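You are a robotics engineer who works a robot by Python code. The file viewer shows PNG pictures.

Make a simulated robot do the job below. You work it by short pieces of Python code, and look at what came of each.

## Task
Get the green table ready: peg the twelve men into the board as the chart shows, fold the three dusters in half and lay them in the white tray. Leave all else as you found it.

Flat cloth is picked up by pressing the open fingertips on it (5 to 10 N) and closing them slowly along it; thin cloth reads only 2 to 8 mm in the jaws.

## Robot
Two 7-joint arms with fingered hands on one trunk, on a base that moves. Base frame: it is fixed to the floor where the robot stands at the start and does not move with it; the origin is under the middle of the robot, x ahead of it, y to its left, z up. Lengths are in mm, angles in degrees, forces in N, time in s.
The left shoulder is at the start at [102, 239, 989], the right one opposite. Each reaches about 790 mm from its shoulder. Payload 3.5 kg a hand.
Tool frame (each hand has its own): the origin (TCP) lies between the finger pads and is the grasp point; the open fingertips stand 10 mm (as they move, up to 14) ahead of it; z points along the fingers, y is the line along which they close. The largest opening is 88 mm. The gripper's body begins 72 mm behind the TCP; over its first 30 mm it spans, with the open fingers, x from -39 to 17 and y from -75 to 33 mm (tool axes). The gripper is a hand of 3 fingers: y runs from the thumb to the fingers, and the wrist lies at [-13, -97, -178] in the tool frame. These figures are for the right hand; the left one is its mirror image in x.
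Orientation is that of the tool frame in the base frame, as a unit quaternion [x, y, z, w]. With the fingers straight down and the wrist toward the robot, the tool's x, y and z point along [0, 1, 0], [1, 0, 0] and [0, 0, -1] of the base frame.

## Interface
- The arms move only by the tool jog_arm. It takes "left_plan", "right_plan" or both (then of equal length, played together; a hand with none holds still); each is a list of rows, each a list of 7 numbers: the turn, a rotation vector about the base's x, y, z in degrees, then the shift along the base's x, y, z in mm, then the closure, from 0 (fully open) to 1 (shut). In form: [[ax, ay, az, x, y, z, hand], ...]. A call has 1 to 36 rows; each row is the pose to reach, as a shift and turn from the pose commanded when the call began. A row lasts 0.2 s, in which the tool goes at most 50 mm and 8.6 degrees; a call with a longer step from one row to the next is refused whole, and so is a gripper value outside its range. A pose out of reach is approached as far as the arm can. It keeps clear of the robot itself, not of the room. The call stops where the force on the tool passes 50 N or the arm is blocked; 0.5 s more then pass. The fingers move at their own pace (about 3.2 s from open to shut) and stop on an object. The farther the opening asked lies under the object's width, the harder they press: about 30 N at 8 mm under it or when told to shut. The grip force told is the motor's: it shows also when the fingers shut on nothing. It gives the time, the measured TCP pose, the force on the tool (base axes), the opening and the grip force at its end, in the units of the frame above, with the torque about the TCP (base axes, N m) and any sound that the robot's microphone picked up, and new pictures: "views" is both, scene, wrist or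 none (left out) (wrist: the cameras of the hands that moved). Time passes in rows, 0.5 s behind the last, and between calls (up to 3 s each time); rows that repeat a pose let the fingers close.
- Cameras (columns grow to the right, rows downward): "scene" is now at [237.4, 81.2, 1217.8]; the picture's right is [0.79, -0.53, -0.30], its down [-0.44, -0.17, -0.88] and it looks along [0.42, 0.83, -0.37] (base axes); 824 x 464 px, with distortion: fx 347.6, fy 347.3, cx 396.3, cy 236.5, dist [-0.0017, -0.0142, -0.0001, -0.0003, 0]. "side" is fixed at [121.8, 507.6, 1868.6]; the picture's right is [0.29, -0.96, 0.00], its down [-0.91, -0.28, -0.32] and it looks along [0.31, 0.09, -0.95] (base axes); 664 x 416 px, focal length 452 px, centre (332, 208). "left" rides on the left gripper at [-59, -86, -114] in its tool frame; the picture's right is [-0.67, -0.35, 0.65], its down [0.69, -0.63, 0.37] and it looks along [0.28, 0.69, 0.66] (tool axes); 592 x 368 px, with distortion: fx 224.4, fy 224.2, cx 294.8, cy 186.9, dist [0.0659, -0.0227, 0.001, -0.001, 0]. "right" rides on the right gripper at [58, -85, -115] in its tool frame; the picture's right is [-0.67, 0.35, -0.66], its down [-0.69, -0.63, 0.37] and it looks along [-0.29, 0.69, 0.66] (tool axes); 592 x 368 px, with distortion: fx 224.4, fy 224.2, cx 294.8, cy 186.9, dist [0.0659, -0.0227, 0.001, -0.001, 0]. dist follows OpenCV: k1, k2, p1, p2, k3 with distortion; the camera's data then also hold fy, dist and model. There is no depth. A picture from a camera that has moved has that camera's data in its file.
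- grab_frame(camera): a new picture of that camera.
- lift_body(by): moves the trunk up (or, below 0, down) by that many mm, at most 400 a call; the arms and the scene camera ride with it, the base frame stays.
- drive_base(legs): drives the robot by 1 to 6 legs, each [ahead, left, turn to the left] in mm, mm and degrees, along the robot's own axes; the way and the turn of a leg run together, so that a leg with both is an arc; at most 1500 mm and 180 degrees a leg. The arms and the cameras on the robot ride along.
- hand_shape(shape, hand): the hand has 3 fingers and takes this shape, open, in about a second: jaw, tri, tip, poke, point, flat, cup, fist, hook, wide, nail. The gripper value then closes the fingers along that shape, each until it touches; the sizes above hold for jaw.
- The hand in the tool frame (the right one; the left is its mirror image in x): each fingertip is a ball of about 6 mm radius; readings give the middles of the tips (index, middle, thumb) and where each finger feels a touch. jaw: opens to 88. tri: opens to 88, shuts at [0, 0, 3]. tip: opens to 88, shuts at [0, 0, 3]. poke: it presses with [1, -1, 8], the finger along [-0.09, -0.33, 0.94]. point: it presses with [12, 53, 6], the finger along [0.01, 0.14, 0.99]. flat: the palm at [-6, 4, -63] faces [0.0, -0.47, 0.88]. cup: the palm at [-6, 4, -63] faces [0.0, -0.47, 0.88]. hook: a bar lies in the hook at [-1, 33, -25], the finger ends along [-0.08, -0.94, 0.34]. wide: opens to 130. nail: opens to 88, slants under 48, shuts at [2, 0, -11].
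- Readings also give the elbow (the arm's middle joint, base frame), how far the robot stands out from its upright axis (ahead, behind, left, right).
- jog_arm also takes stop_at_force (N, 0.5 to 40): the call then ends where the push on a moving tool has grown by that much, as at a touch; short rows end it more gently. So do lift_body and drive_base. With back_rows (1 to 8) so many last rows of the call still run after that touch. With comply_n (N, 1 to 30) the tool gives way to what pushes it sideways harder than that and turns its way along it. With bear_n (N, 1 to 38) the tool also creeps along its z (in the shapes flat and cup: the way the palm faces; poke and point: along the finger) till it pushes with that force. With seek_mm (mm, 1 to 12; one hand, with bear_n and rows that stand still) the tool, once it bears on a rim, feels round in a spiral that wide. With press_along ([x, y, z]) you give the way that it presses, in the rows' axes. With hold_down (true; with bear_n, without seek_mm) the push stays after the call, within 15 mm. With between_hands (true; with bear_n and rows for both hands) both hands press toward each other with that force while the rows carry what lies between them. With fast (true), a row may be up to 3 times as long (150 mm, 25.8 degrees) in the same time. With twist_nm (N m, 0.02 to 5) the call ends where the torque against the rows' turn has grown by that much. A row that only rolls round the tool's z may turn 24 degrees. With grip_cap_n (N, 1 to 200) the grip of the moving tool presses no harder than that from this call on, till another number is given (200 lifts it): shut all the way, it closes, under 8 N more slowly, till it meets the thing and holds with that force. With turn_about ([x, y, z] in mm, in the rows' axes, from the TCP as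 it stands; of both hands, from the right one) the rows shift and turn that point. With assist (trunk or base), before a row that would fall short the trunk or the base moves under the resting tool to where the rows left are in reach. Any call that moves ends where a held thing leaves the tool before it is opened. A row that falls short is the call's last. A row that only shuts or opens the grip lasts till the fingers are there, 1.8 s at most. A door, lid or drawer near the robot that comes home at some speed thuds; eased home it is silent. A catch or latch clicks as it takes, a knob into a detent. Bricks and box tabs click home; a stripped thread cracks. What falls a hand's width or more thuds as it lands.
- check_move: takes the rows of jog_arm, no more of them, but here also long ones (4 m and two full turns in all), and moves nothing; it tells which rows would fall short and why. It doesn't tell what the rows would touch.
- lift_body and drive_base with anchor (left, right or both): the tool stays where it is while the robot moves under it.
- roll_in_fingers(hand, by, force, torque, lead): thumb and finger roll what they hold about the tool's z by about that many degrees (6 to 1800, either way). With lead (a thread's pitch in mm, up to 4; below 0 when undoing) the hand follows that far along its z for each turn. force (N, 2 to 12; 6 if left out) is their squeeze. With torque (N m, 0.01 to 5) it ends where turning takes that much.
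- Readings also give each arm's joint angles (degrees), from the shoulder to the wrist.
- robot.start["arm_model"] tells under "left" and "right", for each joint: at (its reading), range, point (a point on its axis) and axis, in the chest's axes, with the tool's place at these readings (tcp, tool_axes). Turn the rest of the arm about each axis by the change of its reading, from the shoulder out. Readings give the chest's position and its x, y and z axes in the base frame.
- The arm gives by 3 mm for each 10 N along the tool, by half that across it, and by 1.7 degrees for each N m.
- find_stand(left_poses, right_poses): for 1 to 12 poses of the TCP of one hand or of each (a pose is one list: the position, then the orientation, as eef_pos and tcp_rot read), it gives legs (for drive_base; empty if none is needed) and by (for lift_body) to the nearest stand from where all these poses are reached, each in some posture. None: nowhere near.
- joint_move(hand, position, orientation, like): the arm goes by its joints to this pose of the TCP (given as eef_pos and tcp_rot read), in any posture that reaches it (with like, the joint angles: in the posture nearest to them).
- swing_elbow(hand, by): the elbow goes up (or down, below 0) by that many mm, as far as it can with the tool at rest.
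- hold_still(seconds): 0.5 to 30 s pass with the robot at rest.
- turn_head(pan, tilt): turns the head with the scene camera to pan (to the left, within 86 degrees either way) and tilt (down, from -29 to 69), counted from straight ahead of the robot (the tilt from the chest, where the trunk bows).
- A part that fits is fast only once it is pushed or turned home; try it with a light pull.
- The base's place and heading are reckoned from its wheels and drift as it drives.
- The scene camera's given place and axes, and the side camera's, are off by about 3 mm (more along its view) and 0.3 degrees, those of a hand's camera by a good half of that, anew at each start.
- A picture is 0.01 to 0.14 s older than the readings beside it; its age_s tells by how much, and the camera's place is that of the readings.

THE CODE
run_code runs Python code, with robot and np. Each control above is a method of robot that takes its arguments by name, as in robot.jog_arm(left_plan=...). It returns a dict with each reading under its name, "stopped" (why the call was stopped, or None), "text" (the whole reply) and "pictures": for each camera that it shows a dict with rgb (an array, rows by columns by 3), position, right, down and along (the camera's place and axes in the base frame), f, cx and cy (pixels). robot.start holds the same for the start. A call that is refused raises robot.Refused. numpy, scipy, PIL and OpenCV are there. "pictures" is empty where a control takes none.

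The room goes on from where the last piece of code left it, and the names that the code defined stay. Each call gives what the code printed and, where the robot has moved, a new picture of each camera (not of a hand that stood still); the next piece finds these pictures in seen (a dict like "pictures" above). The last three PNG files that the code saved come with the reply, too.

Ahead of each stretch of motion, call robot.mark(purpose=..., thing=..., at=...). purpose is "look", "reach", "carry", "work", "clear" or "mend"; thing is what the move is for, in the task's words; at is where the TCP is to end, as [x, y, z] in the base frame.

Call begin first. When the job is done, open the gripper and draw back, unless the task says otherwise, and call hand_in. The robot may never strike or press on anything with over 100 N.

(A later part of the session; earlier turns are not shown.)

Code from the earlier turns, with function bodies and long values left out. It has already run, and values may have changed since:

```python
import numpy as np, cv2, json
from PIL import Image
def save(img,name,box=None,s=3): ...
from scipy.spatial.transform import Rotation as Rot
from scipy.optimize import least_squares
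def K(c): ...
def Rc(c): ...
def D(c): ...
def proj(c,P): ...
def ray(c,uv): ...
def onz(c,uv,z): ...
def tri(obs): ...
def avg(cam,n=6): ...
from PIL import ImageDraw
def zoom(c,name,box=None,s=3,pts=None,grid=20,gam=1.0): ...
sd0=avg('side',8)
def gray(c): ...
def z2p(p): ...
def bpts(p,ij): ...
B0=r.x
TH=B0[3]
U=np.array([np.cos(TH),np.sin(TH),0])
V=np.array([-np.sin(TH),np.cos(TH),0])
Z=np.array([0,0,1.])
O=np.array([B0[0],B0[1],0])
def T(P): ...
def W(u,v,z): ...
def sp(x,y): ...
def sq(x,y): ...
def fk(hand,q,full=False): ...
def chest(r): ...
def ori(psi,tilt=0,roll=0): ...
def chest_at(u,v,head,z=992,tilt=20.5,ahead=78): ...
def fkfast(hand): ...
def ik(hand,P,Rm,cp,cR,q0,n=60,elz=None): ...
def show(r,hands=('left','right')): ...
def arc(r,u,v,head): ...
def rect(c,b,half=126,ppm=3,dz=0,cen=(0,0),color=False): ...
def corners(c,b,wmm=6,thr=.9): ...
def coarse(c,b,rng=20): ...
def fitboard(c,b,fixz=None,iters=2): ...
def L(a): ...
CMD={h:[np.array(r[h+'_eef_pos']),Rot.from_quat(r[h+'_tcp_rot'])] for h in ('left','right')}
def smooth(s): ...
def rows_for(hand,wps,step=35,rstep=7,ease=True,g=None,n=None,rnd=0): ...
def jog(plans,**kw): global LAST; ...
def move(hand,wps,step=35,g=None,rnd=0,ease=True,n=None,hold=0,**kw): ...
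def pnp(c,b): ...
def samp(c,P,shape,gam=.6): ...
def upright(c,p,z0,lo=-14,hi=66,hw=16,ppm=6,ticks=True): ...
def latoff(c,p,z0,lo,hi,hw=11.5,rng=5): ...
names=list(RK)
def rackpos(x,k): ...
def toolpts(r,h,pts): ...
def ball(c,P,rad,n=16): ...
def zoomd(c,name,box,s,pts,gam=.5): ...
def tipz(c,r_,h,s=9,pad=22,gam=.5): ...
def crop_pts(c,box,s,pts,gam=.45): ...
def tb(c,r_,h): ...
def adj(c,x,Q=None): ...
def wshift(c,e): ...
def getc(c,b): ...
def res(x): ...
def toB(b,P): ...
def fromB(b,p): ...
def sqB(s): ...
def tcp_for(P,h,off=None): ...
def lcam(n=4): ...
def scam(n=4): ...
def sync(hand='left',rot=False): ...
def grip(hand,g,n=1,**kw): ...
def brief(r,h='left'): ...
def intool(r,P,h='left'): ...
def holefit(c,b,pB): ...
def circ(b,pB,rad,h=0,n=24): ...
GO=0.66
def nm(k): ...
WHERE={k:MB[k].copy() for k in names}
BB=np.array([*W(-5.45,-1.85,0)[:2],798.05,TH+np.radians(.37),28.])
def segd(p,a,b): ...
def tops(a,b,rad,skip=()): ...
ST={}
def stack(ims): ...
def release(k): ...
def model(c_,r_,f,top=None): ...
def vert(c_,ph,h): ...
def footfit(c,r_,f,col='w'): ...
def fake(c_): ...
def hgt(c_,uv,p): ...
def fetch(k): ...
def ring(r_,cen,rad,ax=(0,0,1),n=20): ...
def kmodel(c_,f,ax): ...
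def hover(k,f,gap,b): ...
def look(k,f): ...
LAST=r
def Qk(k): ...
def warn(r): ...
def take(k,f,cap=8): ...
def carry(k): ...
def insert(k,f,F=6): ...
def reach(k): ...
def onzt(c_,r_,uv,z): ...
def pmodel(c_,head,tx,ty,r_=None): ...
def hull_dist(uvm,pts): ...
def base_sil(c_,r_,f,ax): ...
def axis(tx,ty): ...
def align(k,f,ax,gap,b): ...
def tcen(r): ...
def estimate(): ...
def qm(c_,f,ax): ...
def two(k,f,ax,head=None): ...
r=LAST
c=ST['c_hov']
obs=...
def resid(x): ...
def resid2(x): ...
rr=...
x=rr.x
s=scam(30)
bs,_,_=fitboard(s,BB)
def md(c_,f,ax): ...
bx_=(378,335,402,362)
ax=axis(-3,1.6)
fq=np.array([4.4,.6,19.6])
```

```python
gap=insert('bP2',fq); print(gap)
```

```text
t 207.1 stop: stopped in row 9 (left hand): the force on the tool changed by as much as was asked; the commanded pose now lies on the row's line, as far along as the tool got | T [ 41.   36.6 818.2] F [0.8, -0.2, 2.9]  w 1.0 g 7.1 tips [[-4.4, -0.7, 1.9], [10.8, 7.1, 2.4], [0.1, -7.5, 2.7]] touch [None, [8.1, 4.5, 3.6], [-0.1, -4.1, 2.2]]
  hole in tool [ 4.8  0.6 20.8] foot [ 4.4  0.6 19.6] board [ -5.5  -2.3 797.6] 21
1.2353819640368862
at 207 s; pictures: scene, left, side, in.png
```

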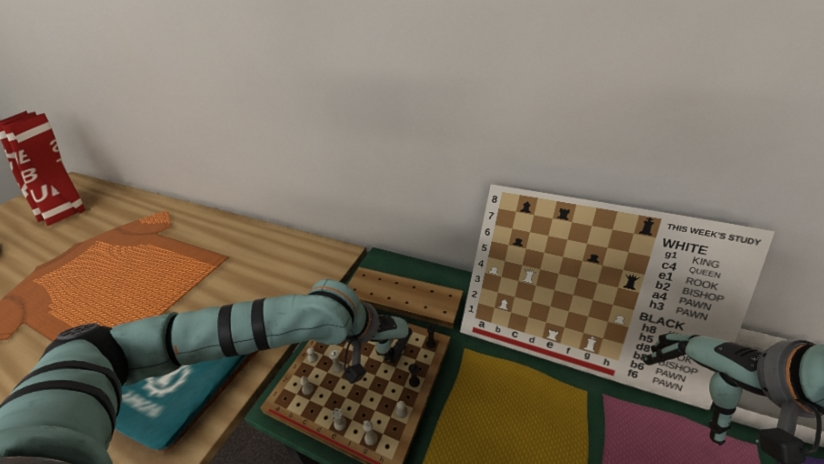

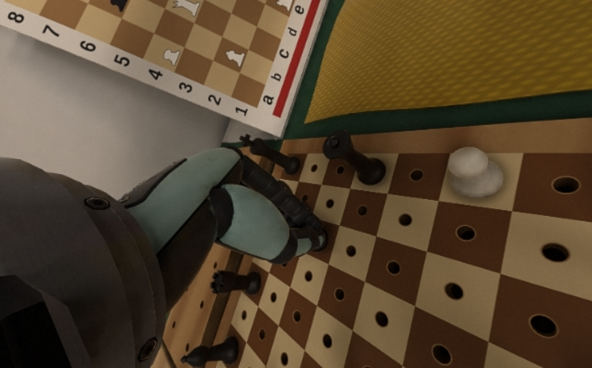

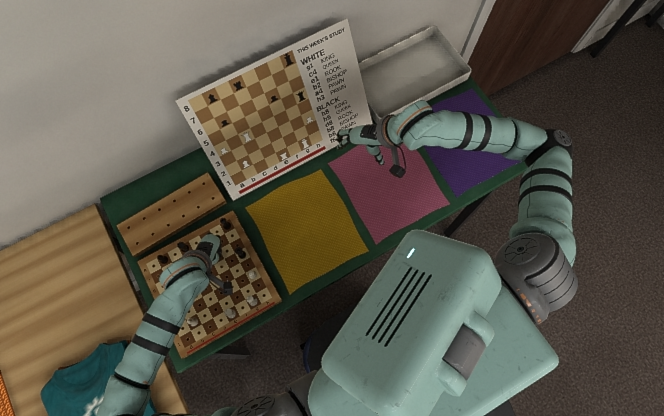

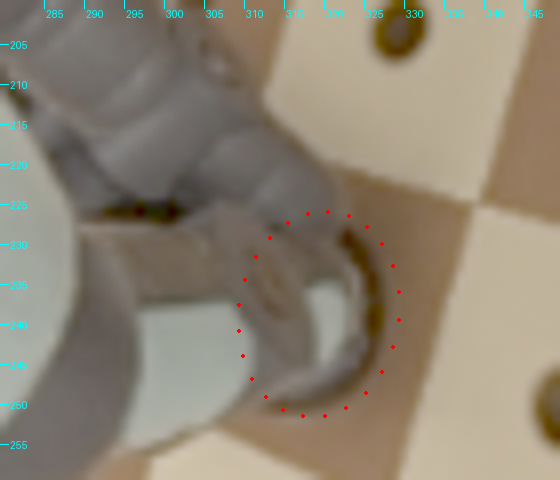

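```python
release('bP2'); sync(); a=CMD['left'][0].copy()
robot.mark(purpose='clear',thing='black pawn and the board',at=L(a+85*Z))
r=move('left',[(a+85*Z,ori(58))],step=30,g=GO); brief(r); warn(r)
cl=lcam(12); s=scam(12); bl,e,n=fitboard(cl,BB); bs,_,_=fitboard(s,BB); print(T(bl[:3]),np.degrees(bl[3]-TH),n)
Image.fromarray(np.vstack([np.hstack([upright(cl,fromB(bl,WHERE[k]),bl[2]) for k in ks]) for ks in (names[:6],names[6:])])).save('a.png')
Image.fromarray(np.vstack([np.hstack([upright(s,fromB(bs,WHERE[k]),bs[2]) for k in ks]) for ks in (names[:6],names[6:])])).save('b.png')
```

```text
t 209.9 stop: None | T [ 40.6  36.7 902.6] F [0.6, 0.2, 0.6]  w 29.2 g 0.1 tips [[-5.3, 20.8, 2.8], [8.7, 20.0, 2.6], [0.2, -22.3, 2.6]] touch None
   elbow [-238. -229. 1082.] q [ 37.  72. -37. 124.  77. -68.  46.]
[[ -5.489  -2.556 797.749]] 0.42035906413774926 25
at 210 s; pictures: scene, left, side, a.png, b.png
```

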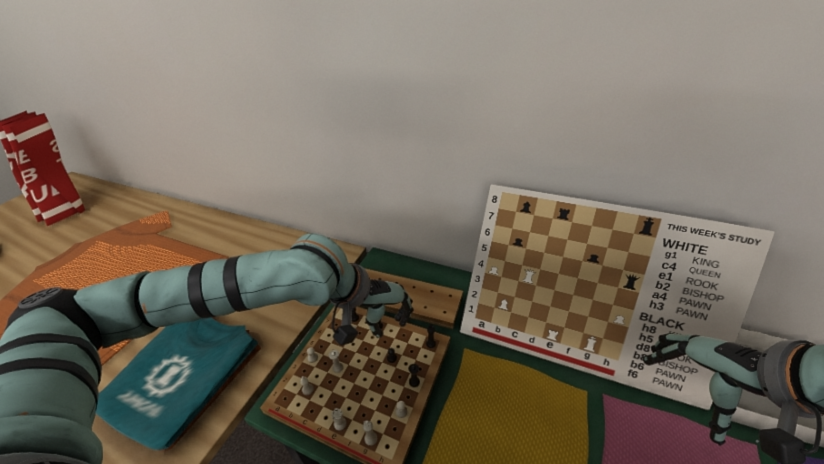

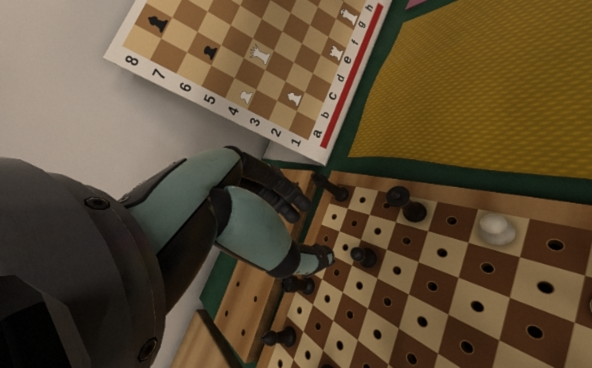

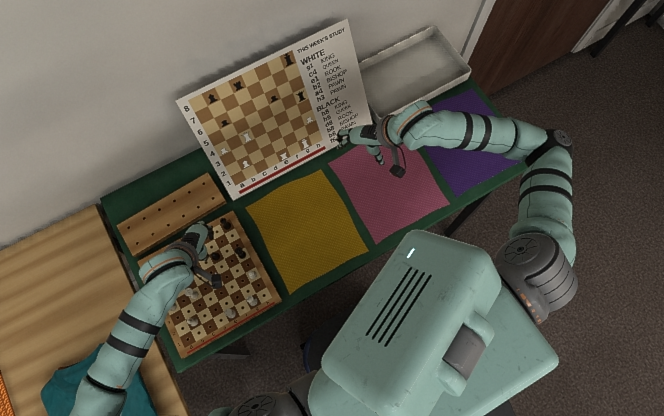

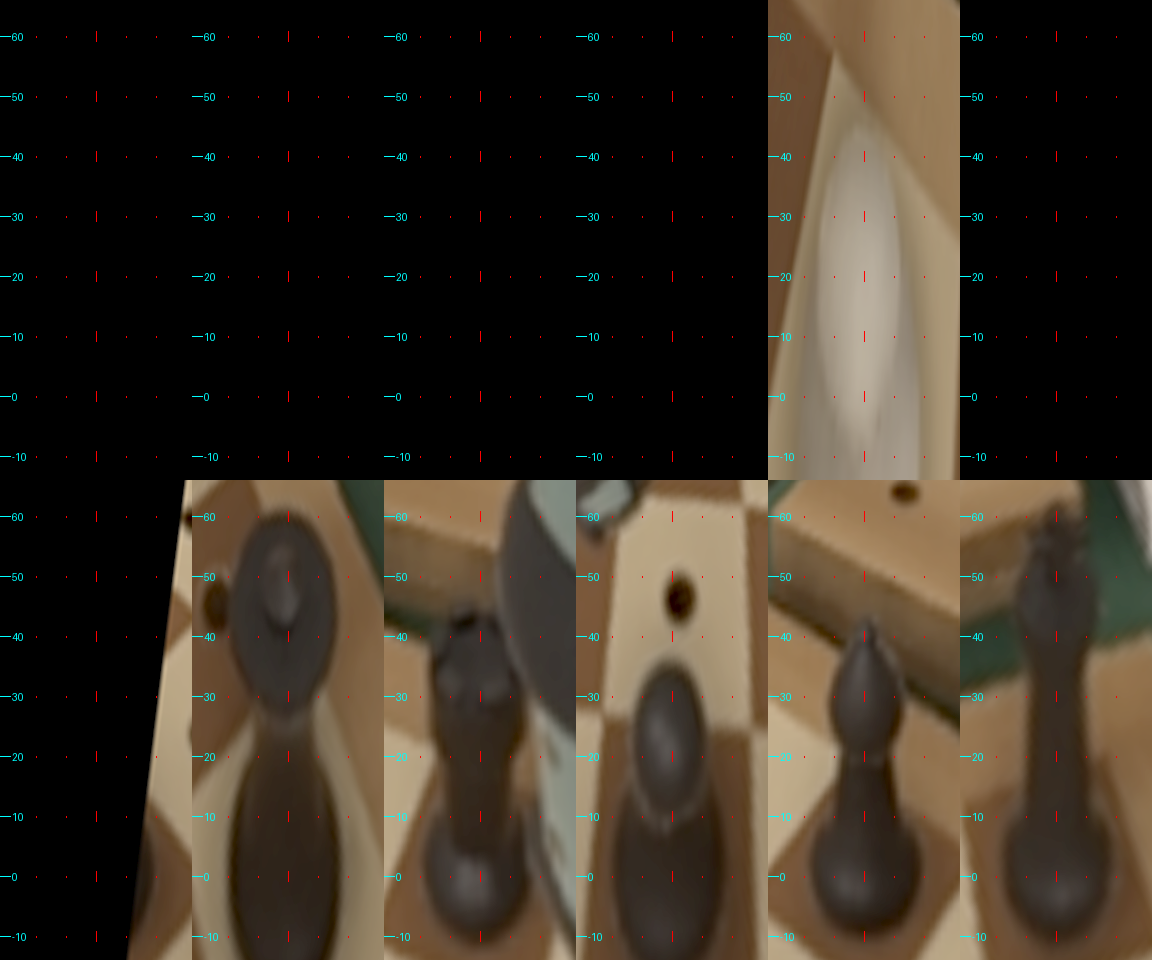

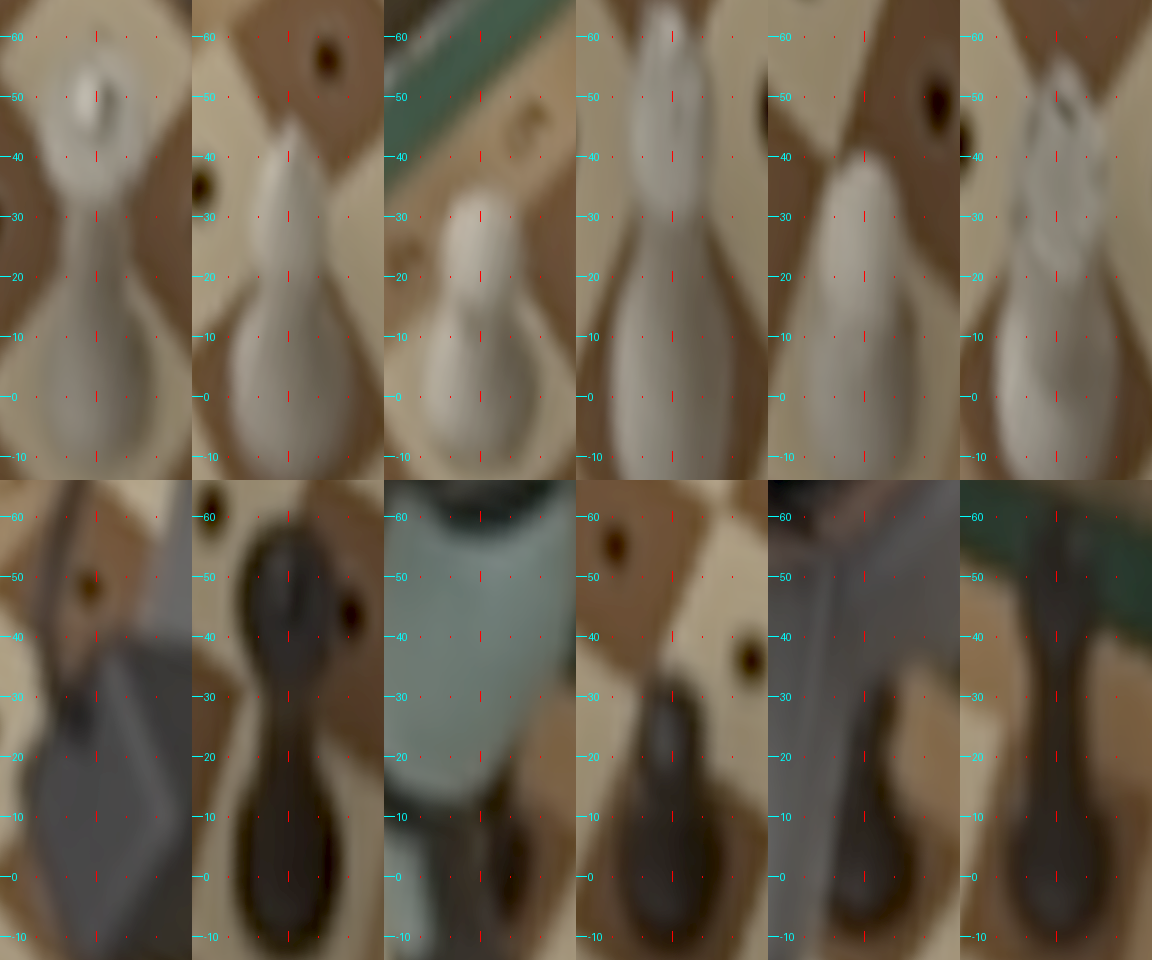

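```python
robot.mark(purpose='look',thing='the dusters and the tray',at=L(LAST['left_eef_pos']))
r=robot.turn_head(pan=-12,tilt=45); LAST=r
s=scam(8); sd=avg('side',8)
bd,_,n=fitboard(sd0,B0); print(T(bd[:3]),n)
def rigid(c,bfrom,bto):
    Rz=Rot.from_euler('z',bto[3]-bfrom[3]); d=dict(c); d['position']=bto[:3]+Rz.apply(np.array(c['position'])-bfrom[:3])
    for k in ('right','down','along'): d[k]=Rz.apply(np.array(c[k]))
    return d
def side(n=6): return rigid(avg('side',n),bd,BB)
sd0r=rigid(sd0,bd,BB)
def topview(c,z,u0,u1,v0,v1,ppm=1.5,gam=.7,grid=50,pts=None):
    us=np.arange(u0,u1,1/ppm); vs=np.arange(v1,v0,-1/ppm); a,b=np.meshgrid(us,vs)
    P=O+a.reshape(-1,1)*U+b.reshape(-1,1)*V+z*Z; im=samp(c,P,a.shape,gam); im[(((P-c['position'])@c['along'])<20).reshape(a.shape)]=0
    im=Image.fromarray(im); d=ImageDraw.Draw(im)
    for u in range(int(np.ceil(u0/grid))*grid,int(u1),grid):
        d.text(((u-u0)*ppm+2,2),str(u),fill=(0,255,255))
        for v in range(int(np.ceil(v0/grid))*grid,int(v1),grid):
            x,y=(u-u0)*ppm,(v1-v)*ppm; d.line([x-3,y,x+3,y],fill=(0,255,255)); d.line([x,y-3,x,y+3],fill=(0,255,255))
    for v in range(int(np.ceil(v0/grid))*grid,int(v1),grid): d.text((2,(v1-v)*ppm),str(v),fill=(0,255,255))
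    if pts is not None:
        for p in pts: x,y=(p[0]-u0)*ppm,(v1-p[1])*ppm; d.ellipse([x-3,y-3,x+3,y+3],outline=(255,0,0))
    return im
topview(sd0r,779,110,900,-170,360,1.6).save('a.png'); topview(s,779,110,900,-170,360,1.6).save('b.png')
```

```text
[[  0.671   0.039 798.162]] 46
at 211 s; pictures: scene, side, a.png, b.png
```

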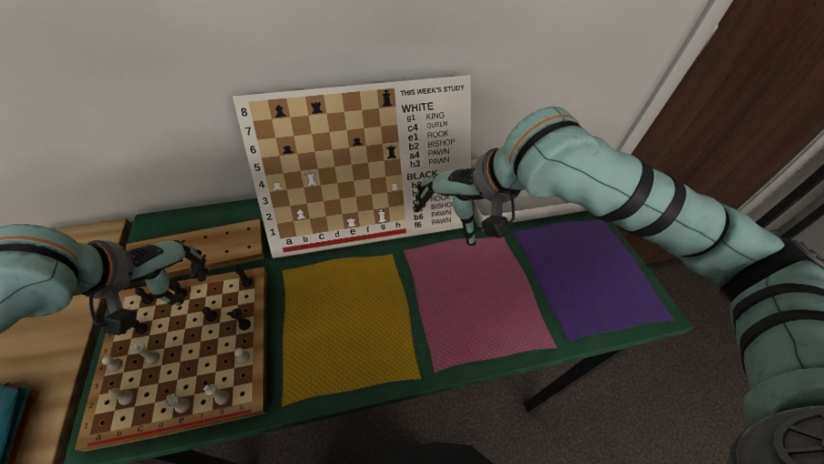

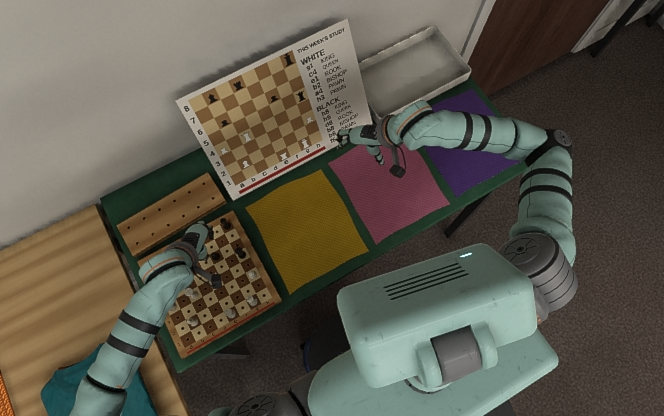

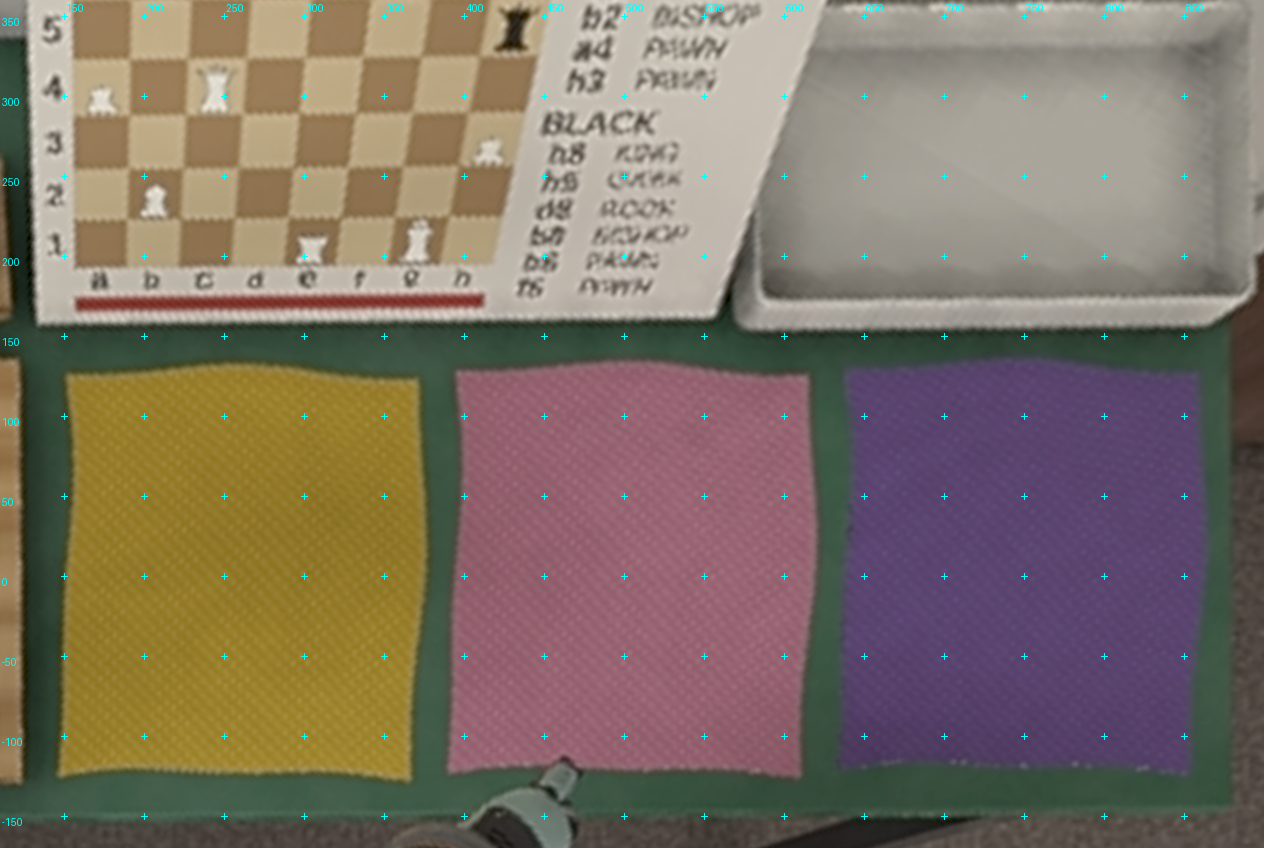

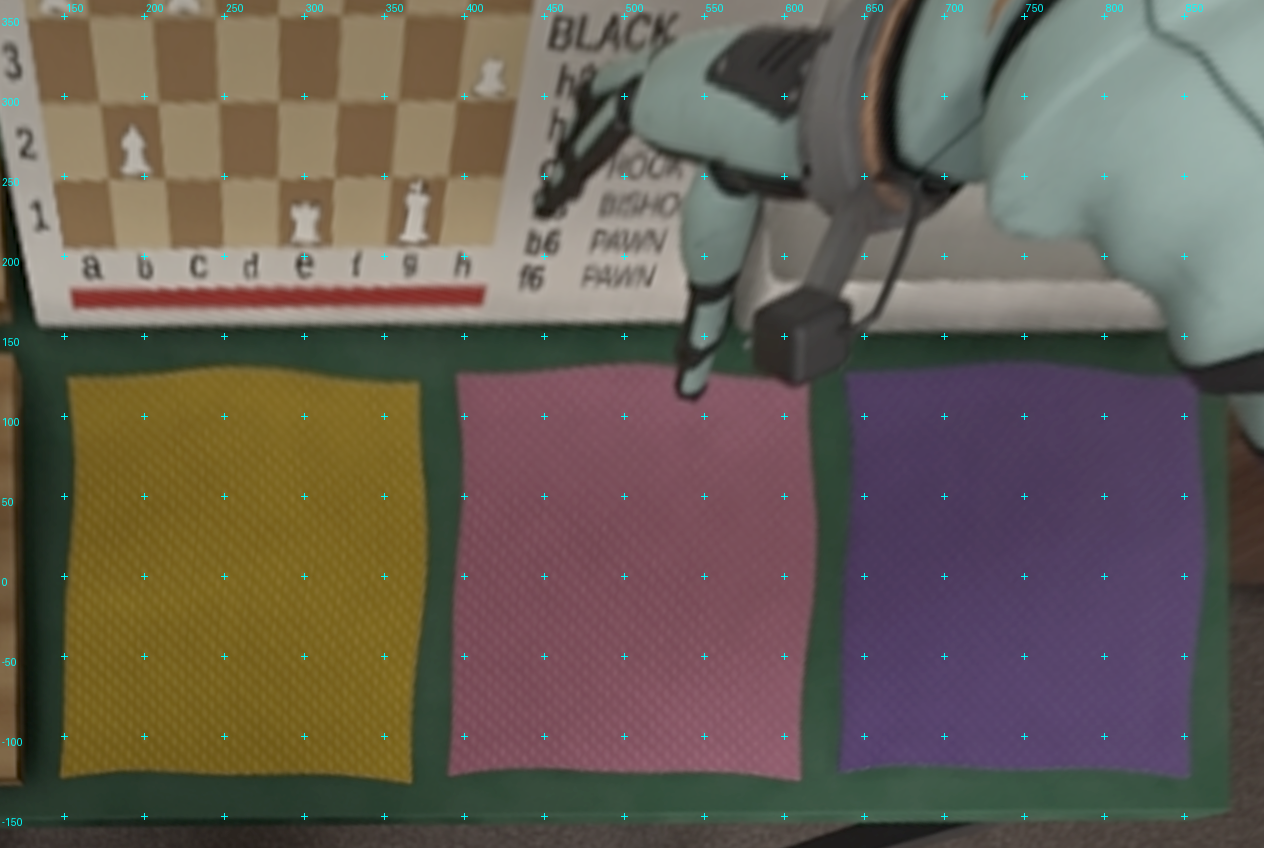

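```python
def oriT(psi,tilt):
    """yaw psi, then fingers tipped away from the robot by tilt about the table's u axis"""
    return Rot.from_rotvec(U*np.radians(tilt))*ori(psi)
print(oriT(90,20).apply([0,0,1])@V)
qseed=np.array([30,55,-25,110,75,-70,40.])
for nm_,(ah,z,tl) in {'now':(9,1160,7.4),'-75':(46,1078,14.5),'-110':(62,1037,17.5)}.items():
    print(nm_)
    for ur,uc,v,zz,tilt in [(264,262,0,790,0),(264,262,0,950,0),(620,503,0,790,0),(620,503,0,950,0),(620,746,0,790,0),(620,746,0,950,0),(620,719,100,900,0),(620,719,295,800,0),(620,719,295,800,15)]:
        cp_,cR_=chest_at(ur,-414,90,z,tl,ah); o=[]
        for h,sg in (('left',-1),('right',1)):
            q,e,el=ik(h,W(uc+sg*88,v,zz),oriT(90+sg*15,tilt).as_matrix(),cp_,cR_,qseed,elz=1000,n=80); o.append(str(q.round().astype(int))+' e%.0f elz%.0f'%(e,el[2]))
        print('  ',(ur,uc,v,zz,tilt),*o)
print('leg',T(onz(s,[(525,408),(615,353)],0)),T(onz(sd0r,[(446,232)],0)))
```

```text
0.34202014332566877
now
   (264, 262, 0, 790, 0) [ 45  44 -66 120  43 -88  94] e0 elz987 [ 46  44 -67 119  43 -89  96] e0 elz987
   (264, 262, 0, 950, 0) [  53   43  -44  133   79 -122  104] e0 elz1021 [  54   42  -45  133   80 -123  105] e0 elz1021
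   (620, 503, 0, 790, 0) [ 25  58 -45 123  44 -73  71] e0 elz996 [ 58  24 -75 106  47 -98 108] e0 elz984
   (620, 503, 0, 950, 0) [  32   57  -21  137   81 -108   79] e0 elz1018 [  65   23  -55  119   79 -131  117] e0 elz1025
   (620, 746, 0, 790, 0) [ 58  23 -75 105  47 -98 108] e0 elz984 [ 24  59 -44 123  45 -73  70] e0 elz997
   (620, 746, 0, 950, 0) [  65   22  -55  118   78 -131  117] e0 elz1025 [  31   58  -20  137   81 -107   78] e0 elz1018
   (620, 719, 100, 900, 0) [  61   23  -50   99   60 -104   87] e0 elz1007 [ 43  49 -33 113  68 -92  65] e0 elz1007
   (620, 719, 295, 800, 0) [ 156  -22  146  128   50  -28 -133] e695 elz1324 [ 67  17 -20  27  53 -53   7] e0 elz1038
   (620, 719, 295, 800, 15) [ -65  146   35  129   56  163 -151] e605 elz1271 [ 57  27 -39  50  43 -39  26] e0 elz1000
-75
   (264, 262, 0, 790, 0) [  69   55  -74  137   60 -101  115] e0 elz988 [  71   53  -75  136   60 -102  117] e0 elz988
   (264, 262, 0, 950, 0) [  81   55  -47  141  104 -125  122] e0 elz1049 [  83   54  -48  141  104 -125  124] e0 elz1052
   (620, 503, 0, 790, 0) [ 41  75 -46 141  56 -81  88] e0 elz994 [  83   31  -81  122   68 -110  130] e0 elz991
   (620, 503, 0, 950, 0) [  51   75  -16  143  103 -110   93] e12 elz1030 [  99   35  -63  126  102 -126  135] e0 elz1086
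   (620, 746, 0, 790, 0) [  84   30  -81  121   68 -110  130] e0 elz991 [ 39  76 -45 141  56 -80  86] e0 elz995
   (620, 746, 0, 950, 0) [  99   33  -63  125  102 -126  136] e0 elz1086 [  50   76  -14  143  103 -109   91] e11 elz1030
   (620, 719, 100, 900, 0) [  84   35  -57  111   81 -112  106] e0 elz1015 [ 61  66 -37 125  85 -96  80] e0 elz1012
   (620, 719, 295, 800, 0) [ 86  15 -54  46  62 -68  52] e0 elz993 [ 75  43 -54  66  75 -64  41] e0 elz991
   (620, 719, 295, 800, 15) [ 83  23 -66  63  44 -60  73] e0 elz985 [ 72  50 -61  79  51 -49  57] e0 elz990
-110
   (264, 262, 0, 790, 0) [  82   59  -76  143   69 -104  123] e3 elz992 [  84   57  -77  143   70 -105  125] e0 elz992
   (264, 262, 0, 950, 0) [  97   62  -49  143  113 -121  125] e0 elz1071 [  99   60  -51  142  113 -121  126] e0 elz1074
   (620, 503, 0, 790, 0) [ 47  82 -43 143  64 -84  92] e36 elz991 [  96   33  -83  127   78 -112  138] e0 elz999
   (620, 503, 0, 950, 0) [  62   82  -14  143  114 -109   96] e16 elz1035 [ 113   39  -65  127  110 -121  137] e0 elz1106
   (620, 746, 0, 790, 0) [  96   32  -82  126   78 -112  138] e0 elz999 [ 45  83 -41 143  65 -83  91] e36 elz991
   (620, 746, 0, 950, 0) [ 113   38  -65  126  110 -121  137] e0 elz1106 [  60   84  -12  143  114 -108   94] e15 elz1034
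   (620, 719, 100, 900, 0) [  95   40  -59  114   91 -113  112] e0 elz1020 [ 72  73 -39 128  93 -97  84] e0 elz1013
   (620, 719, 295, 800, 0) [ 94  24 -64  58  72 -72  63] e0 elz985 [ 84  52 -62  75  81 -65  48] e0 elz989
   (620, 719, 295, 800, 15) [ 92  30 -72  73  51 -66  80] e0 elz980 [ 81  58 -67  88  55 -52  64] e0 elz987
leg [[ 830.604 -108.346    0.   ]
 [1277.334    3.383    0.   ]] [[844.503 -95.191   0.   ]]
at 211 s; pictures: none, as the robot has not moved
```

```python
HS=(('left',-1),('right',1))
def rows2(wl,wr,step=32,g=None,rnd=0,ease=True):
    n=max(len(rows_for('left',wl,step,g=g,rnd=rnd,ease=ease)),len(rows_for('right',wr,step,g=g,rnd=rnd,ease=ease)))
    return {'left':rows_for('left',wl,step,g=g,rnd=rnd,ease=ease,n=n),'right':rows_for('right',wr,step,g=g,rnd=rnd,ease=ease,n=n)}
def chk(pl):
    t=robot.check_move(left_plan=pl['left'],right_plan=pl['right'])['text']; ok=t.startswith('every')
    if not ok: print(t[:500])
    return ok
def brief2(r):
    print('t',r['time'],'stop:',r['stopped'],[l for l in r['text'].split('\n') if 'reach' in l or 'sound' in l])
    for h in ('left','right'): print(' ',h,T(r[h+'_eef_pos'])[0].round(1),'F',r[h+'_contact_force'],'w',r[h+'_grip_width'],'g',r[h+'_grasp_force'],'touch',r.get(h+'_touch'),'elbow',T(r[h+'_elbow'])[0].round(),'q4',r[h+'_joint angles'][3])
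def sync2(rot=False): sync('left',rot); sync('right',rot)
QL,QR=ori(75),ori(105); GP=0.40
sync2(); CMD['right'][1]=Rot.from_quat(LAST['right_tcp_rot'])
robot.mark(purpose='reach',thing='yellow duster',at=L(W(174,0,790)))
pl=rows2([(W(150,8,897),ori(72)),(W(174,0,860),QL)],[(W(350,-2,860),QR)],g=GP,rnd=25)
if chk(pl):
    r=jog(pl,grip_cap_n=30); brief2(r)
    r=robot.lift_body(by=-55); LAST=r; brief2(r); sync2(); print(T(r['chest position']),r['chest axes'])
```

```text
t 213.2 stop: None []
  left [174.5  -0.2 859.9] F [1.1, -0.5, 0.9] w 52.7 g 0.0 touch None elbow [-138. -161.  993.] q4 128.8
  right [350.   -2.6 859.6] F [1.3, -1.6, -3.5] w 51.3 g 0.0 touch None elbow [ 653. -177.  966.] q4 128.1
t 214.4 stop: None []
  left [173.9  -1.3 805.5] F [2.0, -1.5, 2.6] w 52.7 g 0.1 touch None elbow [-116. -180.  878.] q4 133.0
  right [349.8  -2.9 806.5] F [0.2, -0.5, -0.4] w 51.3 g 0.1 touch None elbow [ 616. -204.  849.] q4 132.3
[[ 264.432 -384.454 1101.9  ]] [[0.67, 0.7155, -0.1981], [-0.73, 0.6835, -0.0001], [0.1353, 0.1447, 0.9802]]
at 214 s; pictures: scene, right, left, side
```

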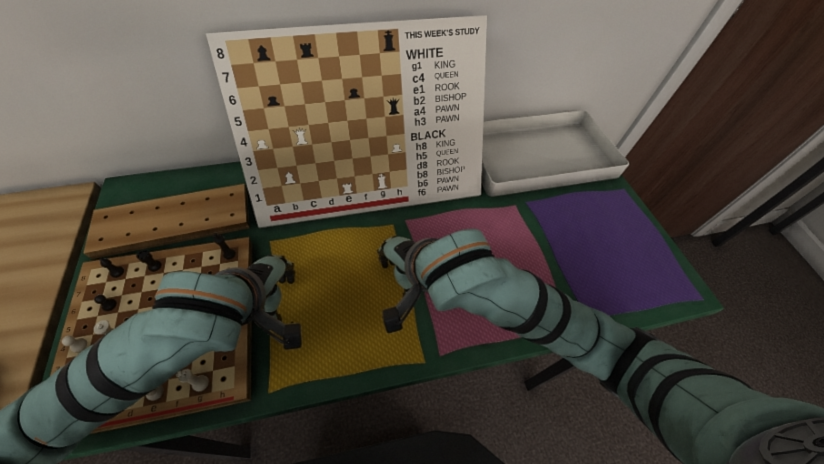

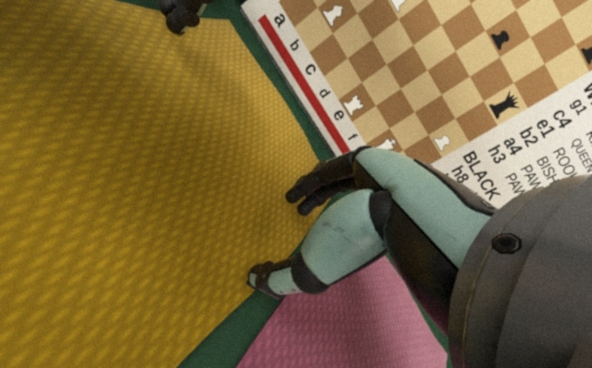

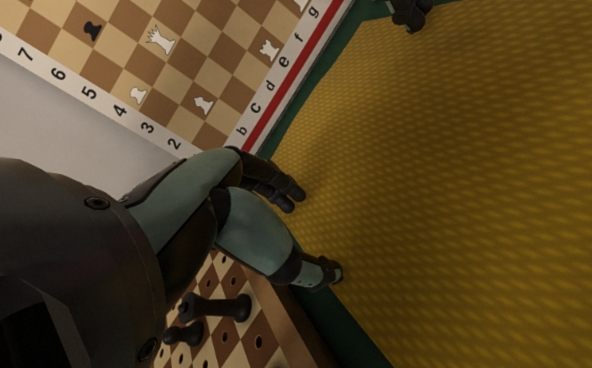

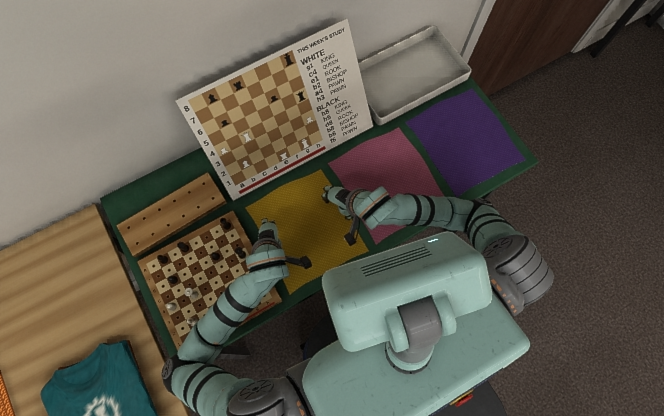

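```python
for h in ('left','right'):
    r=robot.swing_elbow(hand=h,by=140); LAST=r
brief2(r); sync2()
r=jog({h:[[0,0,0,0,0,z,GP] for z in (-5,-9)] for h in ('left','right')}); brief2(r)
robot.mark(purpose='work',thing='pinch up the yellow duster on its middle line',at=L(W(174,0,788)))
r=jog({h:[[0,0,0,0,0,0,GP]]*6 for h in ('left','right')},bear_n=7); brief2(r); print(r['left_fingertips'],r['right_fingertips'])
```

```text
t 216.7 stop: None []
  left [174.   -0.5 805.2] F [2.2, 0.4, 1.5] w 52.7 g 0.0 touch None elbow [-149.  -97. 1015.] q4 134.2
  right [350.5  -2.3 804.9] F [-0.8, -1.8, -1.6] w 51.3 g 0.1 touch None elbow [ 675. -112.  982.] q4 133.6
t 217.4 stop: None []
  left [173.6  -0.5 796.4] F [0.7, -1.2, 1.3] w 52.7 g 0.1 touch None elbow [-150.  -99. 1009.] q4 133.4
  right [350.2  -2.1 796.2] F [-0.4, -2.0, -2.9] w 51.3 g 0.0 touch None elbow [ 675. -115.  976.] q4 132.7
t 218.8 stop: None []
  left [173.9  -1.1 790.9] F [1.6, -0.3, 4.2] w 53.0 g 0.1 touch None elbow [-149. -102. 1005.] q4 132.7
  right [349.9  -2.3 789.8] F [-2.3, -1.9, 7.7] w 51.7 g 0.1 touch None elbow [ 675. -118.  972.] q4 131.8
[[-4.9, 31.8, 3.5], [9.4, 31.5, 2.1], [-0.2, -32.4, 3.0]] [[4.9, 31.6, 3.4], [-9.0, 32.1, 3.7], [-0.4, -32.7, 1.7]]
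at 219 s; pictures: scene, right, left, side
```

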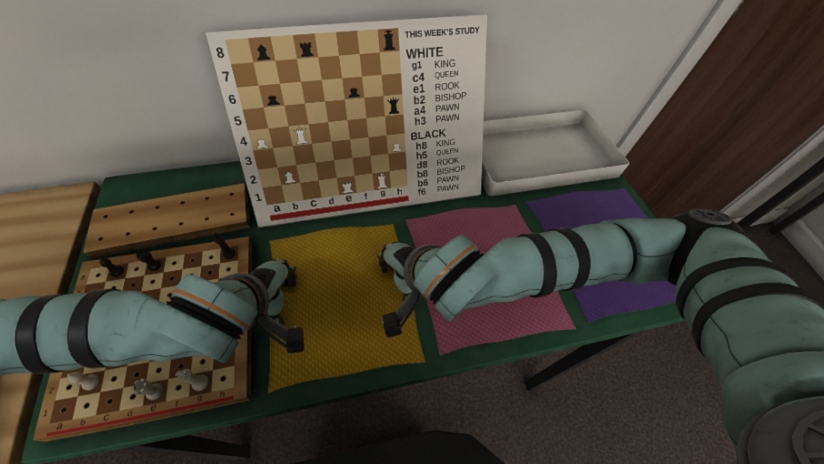

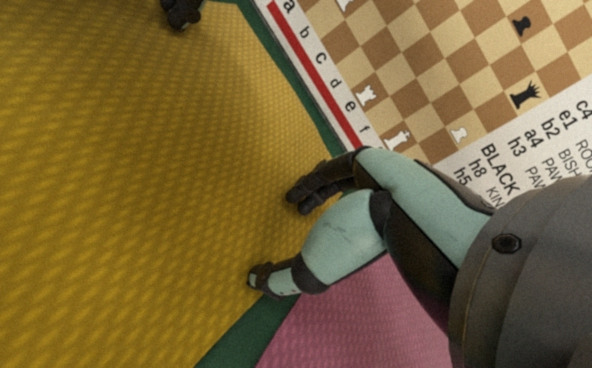

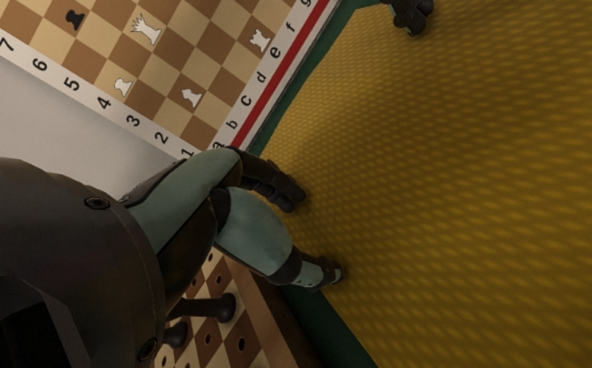

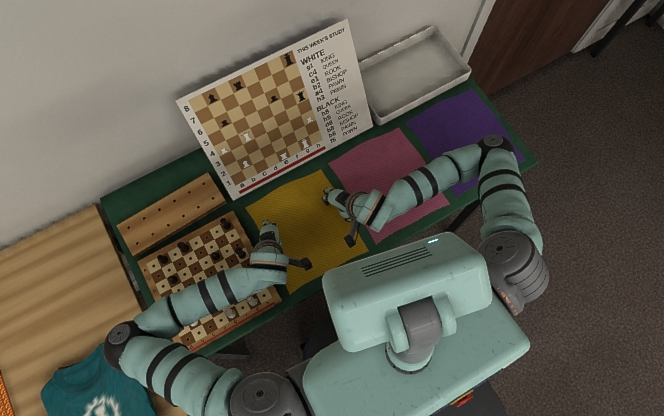

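```python
def pinch_rows(n0=3,n=14): return [[0,0,0,0,0,0,GP]]*n0+[[0,0,0,0,0,0,float(g)] for g in np.linspace(GP,1,n+1)[1:]]+[[0,0,0,0,0,0,1.]]*2
r=jog({h:pinch_rows() for h in ('left','right')},bear_n=7); brief2(r); print(r['left_fingertips'],r['right_fingertips'])
s=scam(4); zoom(s,'a.png',(230,200,460,410),4.5,gam=.7)
```

```text
t 229.9 stop: None []
  left [174.4  -0.8 790. ] F [1.3, -1.8, 7.1] w 2.0 g 30.5 touch None elbow [-149. -102. 1003.] q4 132.5
  right [349.6  -2.3 789.7] F [-0.2, 0.8, 7.3] w 2.0 g 29.8 touch None elbow [ 675. -118.  971.] q4 131.8
[[-5.3, 6.4, 2.8], [8.7, 2.8, 1.4], [-0.4, -4.9, 0.6]] [[4.1, 5.8, 2.9], [-11.9, 7.8, 3.4], [0.0, -4.6, 0.7]]
at 230 s; pictures: scene, right, left, side, a.png
```

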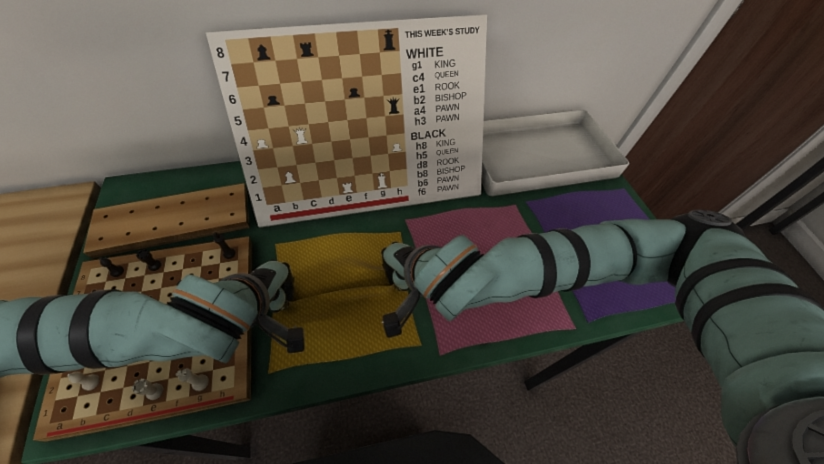

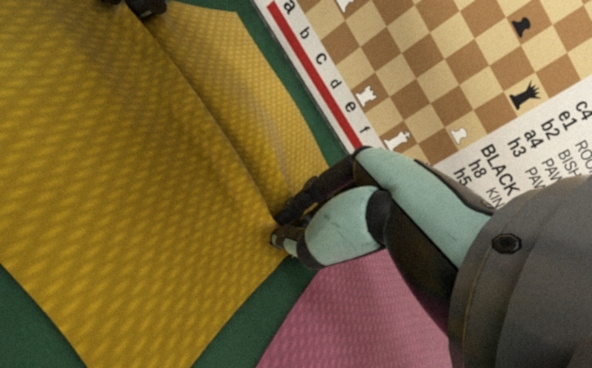

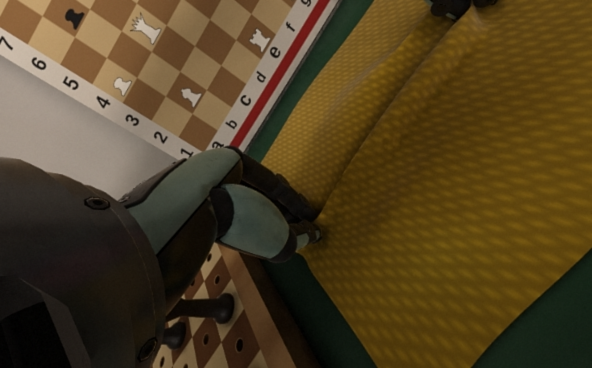

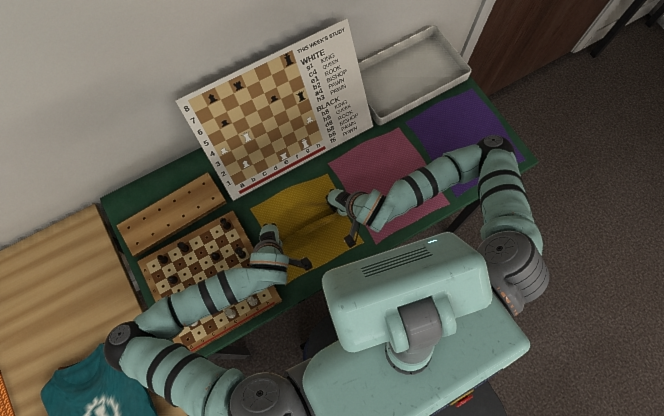

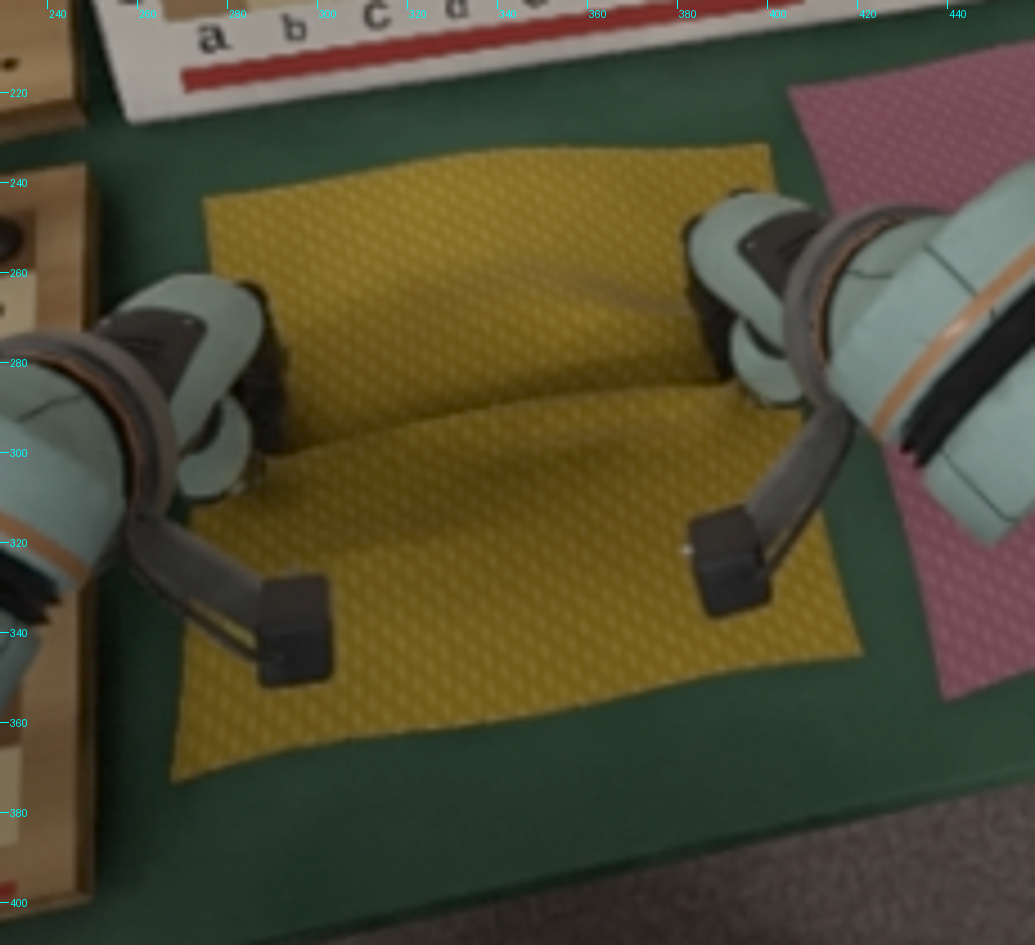

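```python
topview(s,779,120,420,-160,160,2.5).save('b.png')
sync2(); aL,aR=CMD['left'][0].copy(),CMD['right'][0].copy()
robot.mark(purpose='work',thing='fold the yellow duster by lifting its middle line',at=L(aL+140*Z))
pl={h:[[0,0,0,0,0,z,1.] for z in (6,15,28,44,62,81,100,117,131,140,144)] for h in ('left','right')}
if chk(pl):
    r=jog(pl); brief2(r)
s=scam(4); zoom(s,'a.png',(200,150,480,410),4,gam=.7)
```

```text
t 233.3 stop: None []
  left [173.7  -1.  931. ] F [1.7, -1.3, 1.9] w 0.0 g 30.1 touch None elbow [-151.  -82. 1105.] q4 140.7
  right [349.8  -2.2 930.9] F [-0.9, 0.9, -2.2] w 1.7 g 30.1 touch None elbow [ 673.  -80. 1073.] q4 139.8
at 235 s; pictures: scene, right, left, side, b.png, a.png
```

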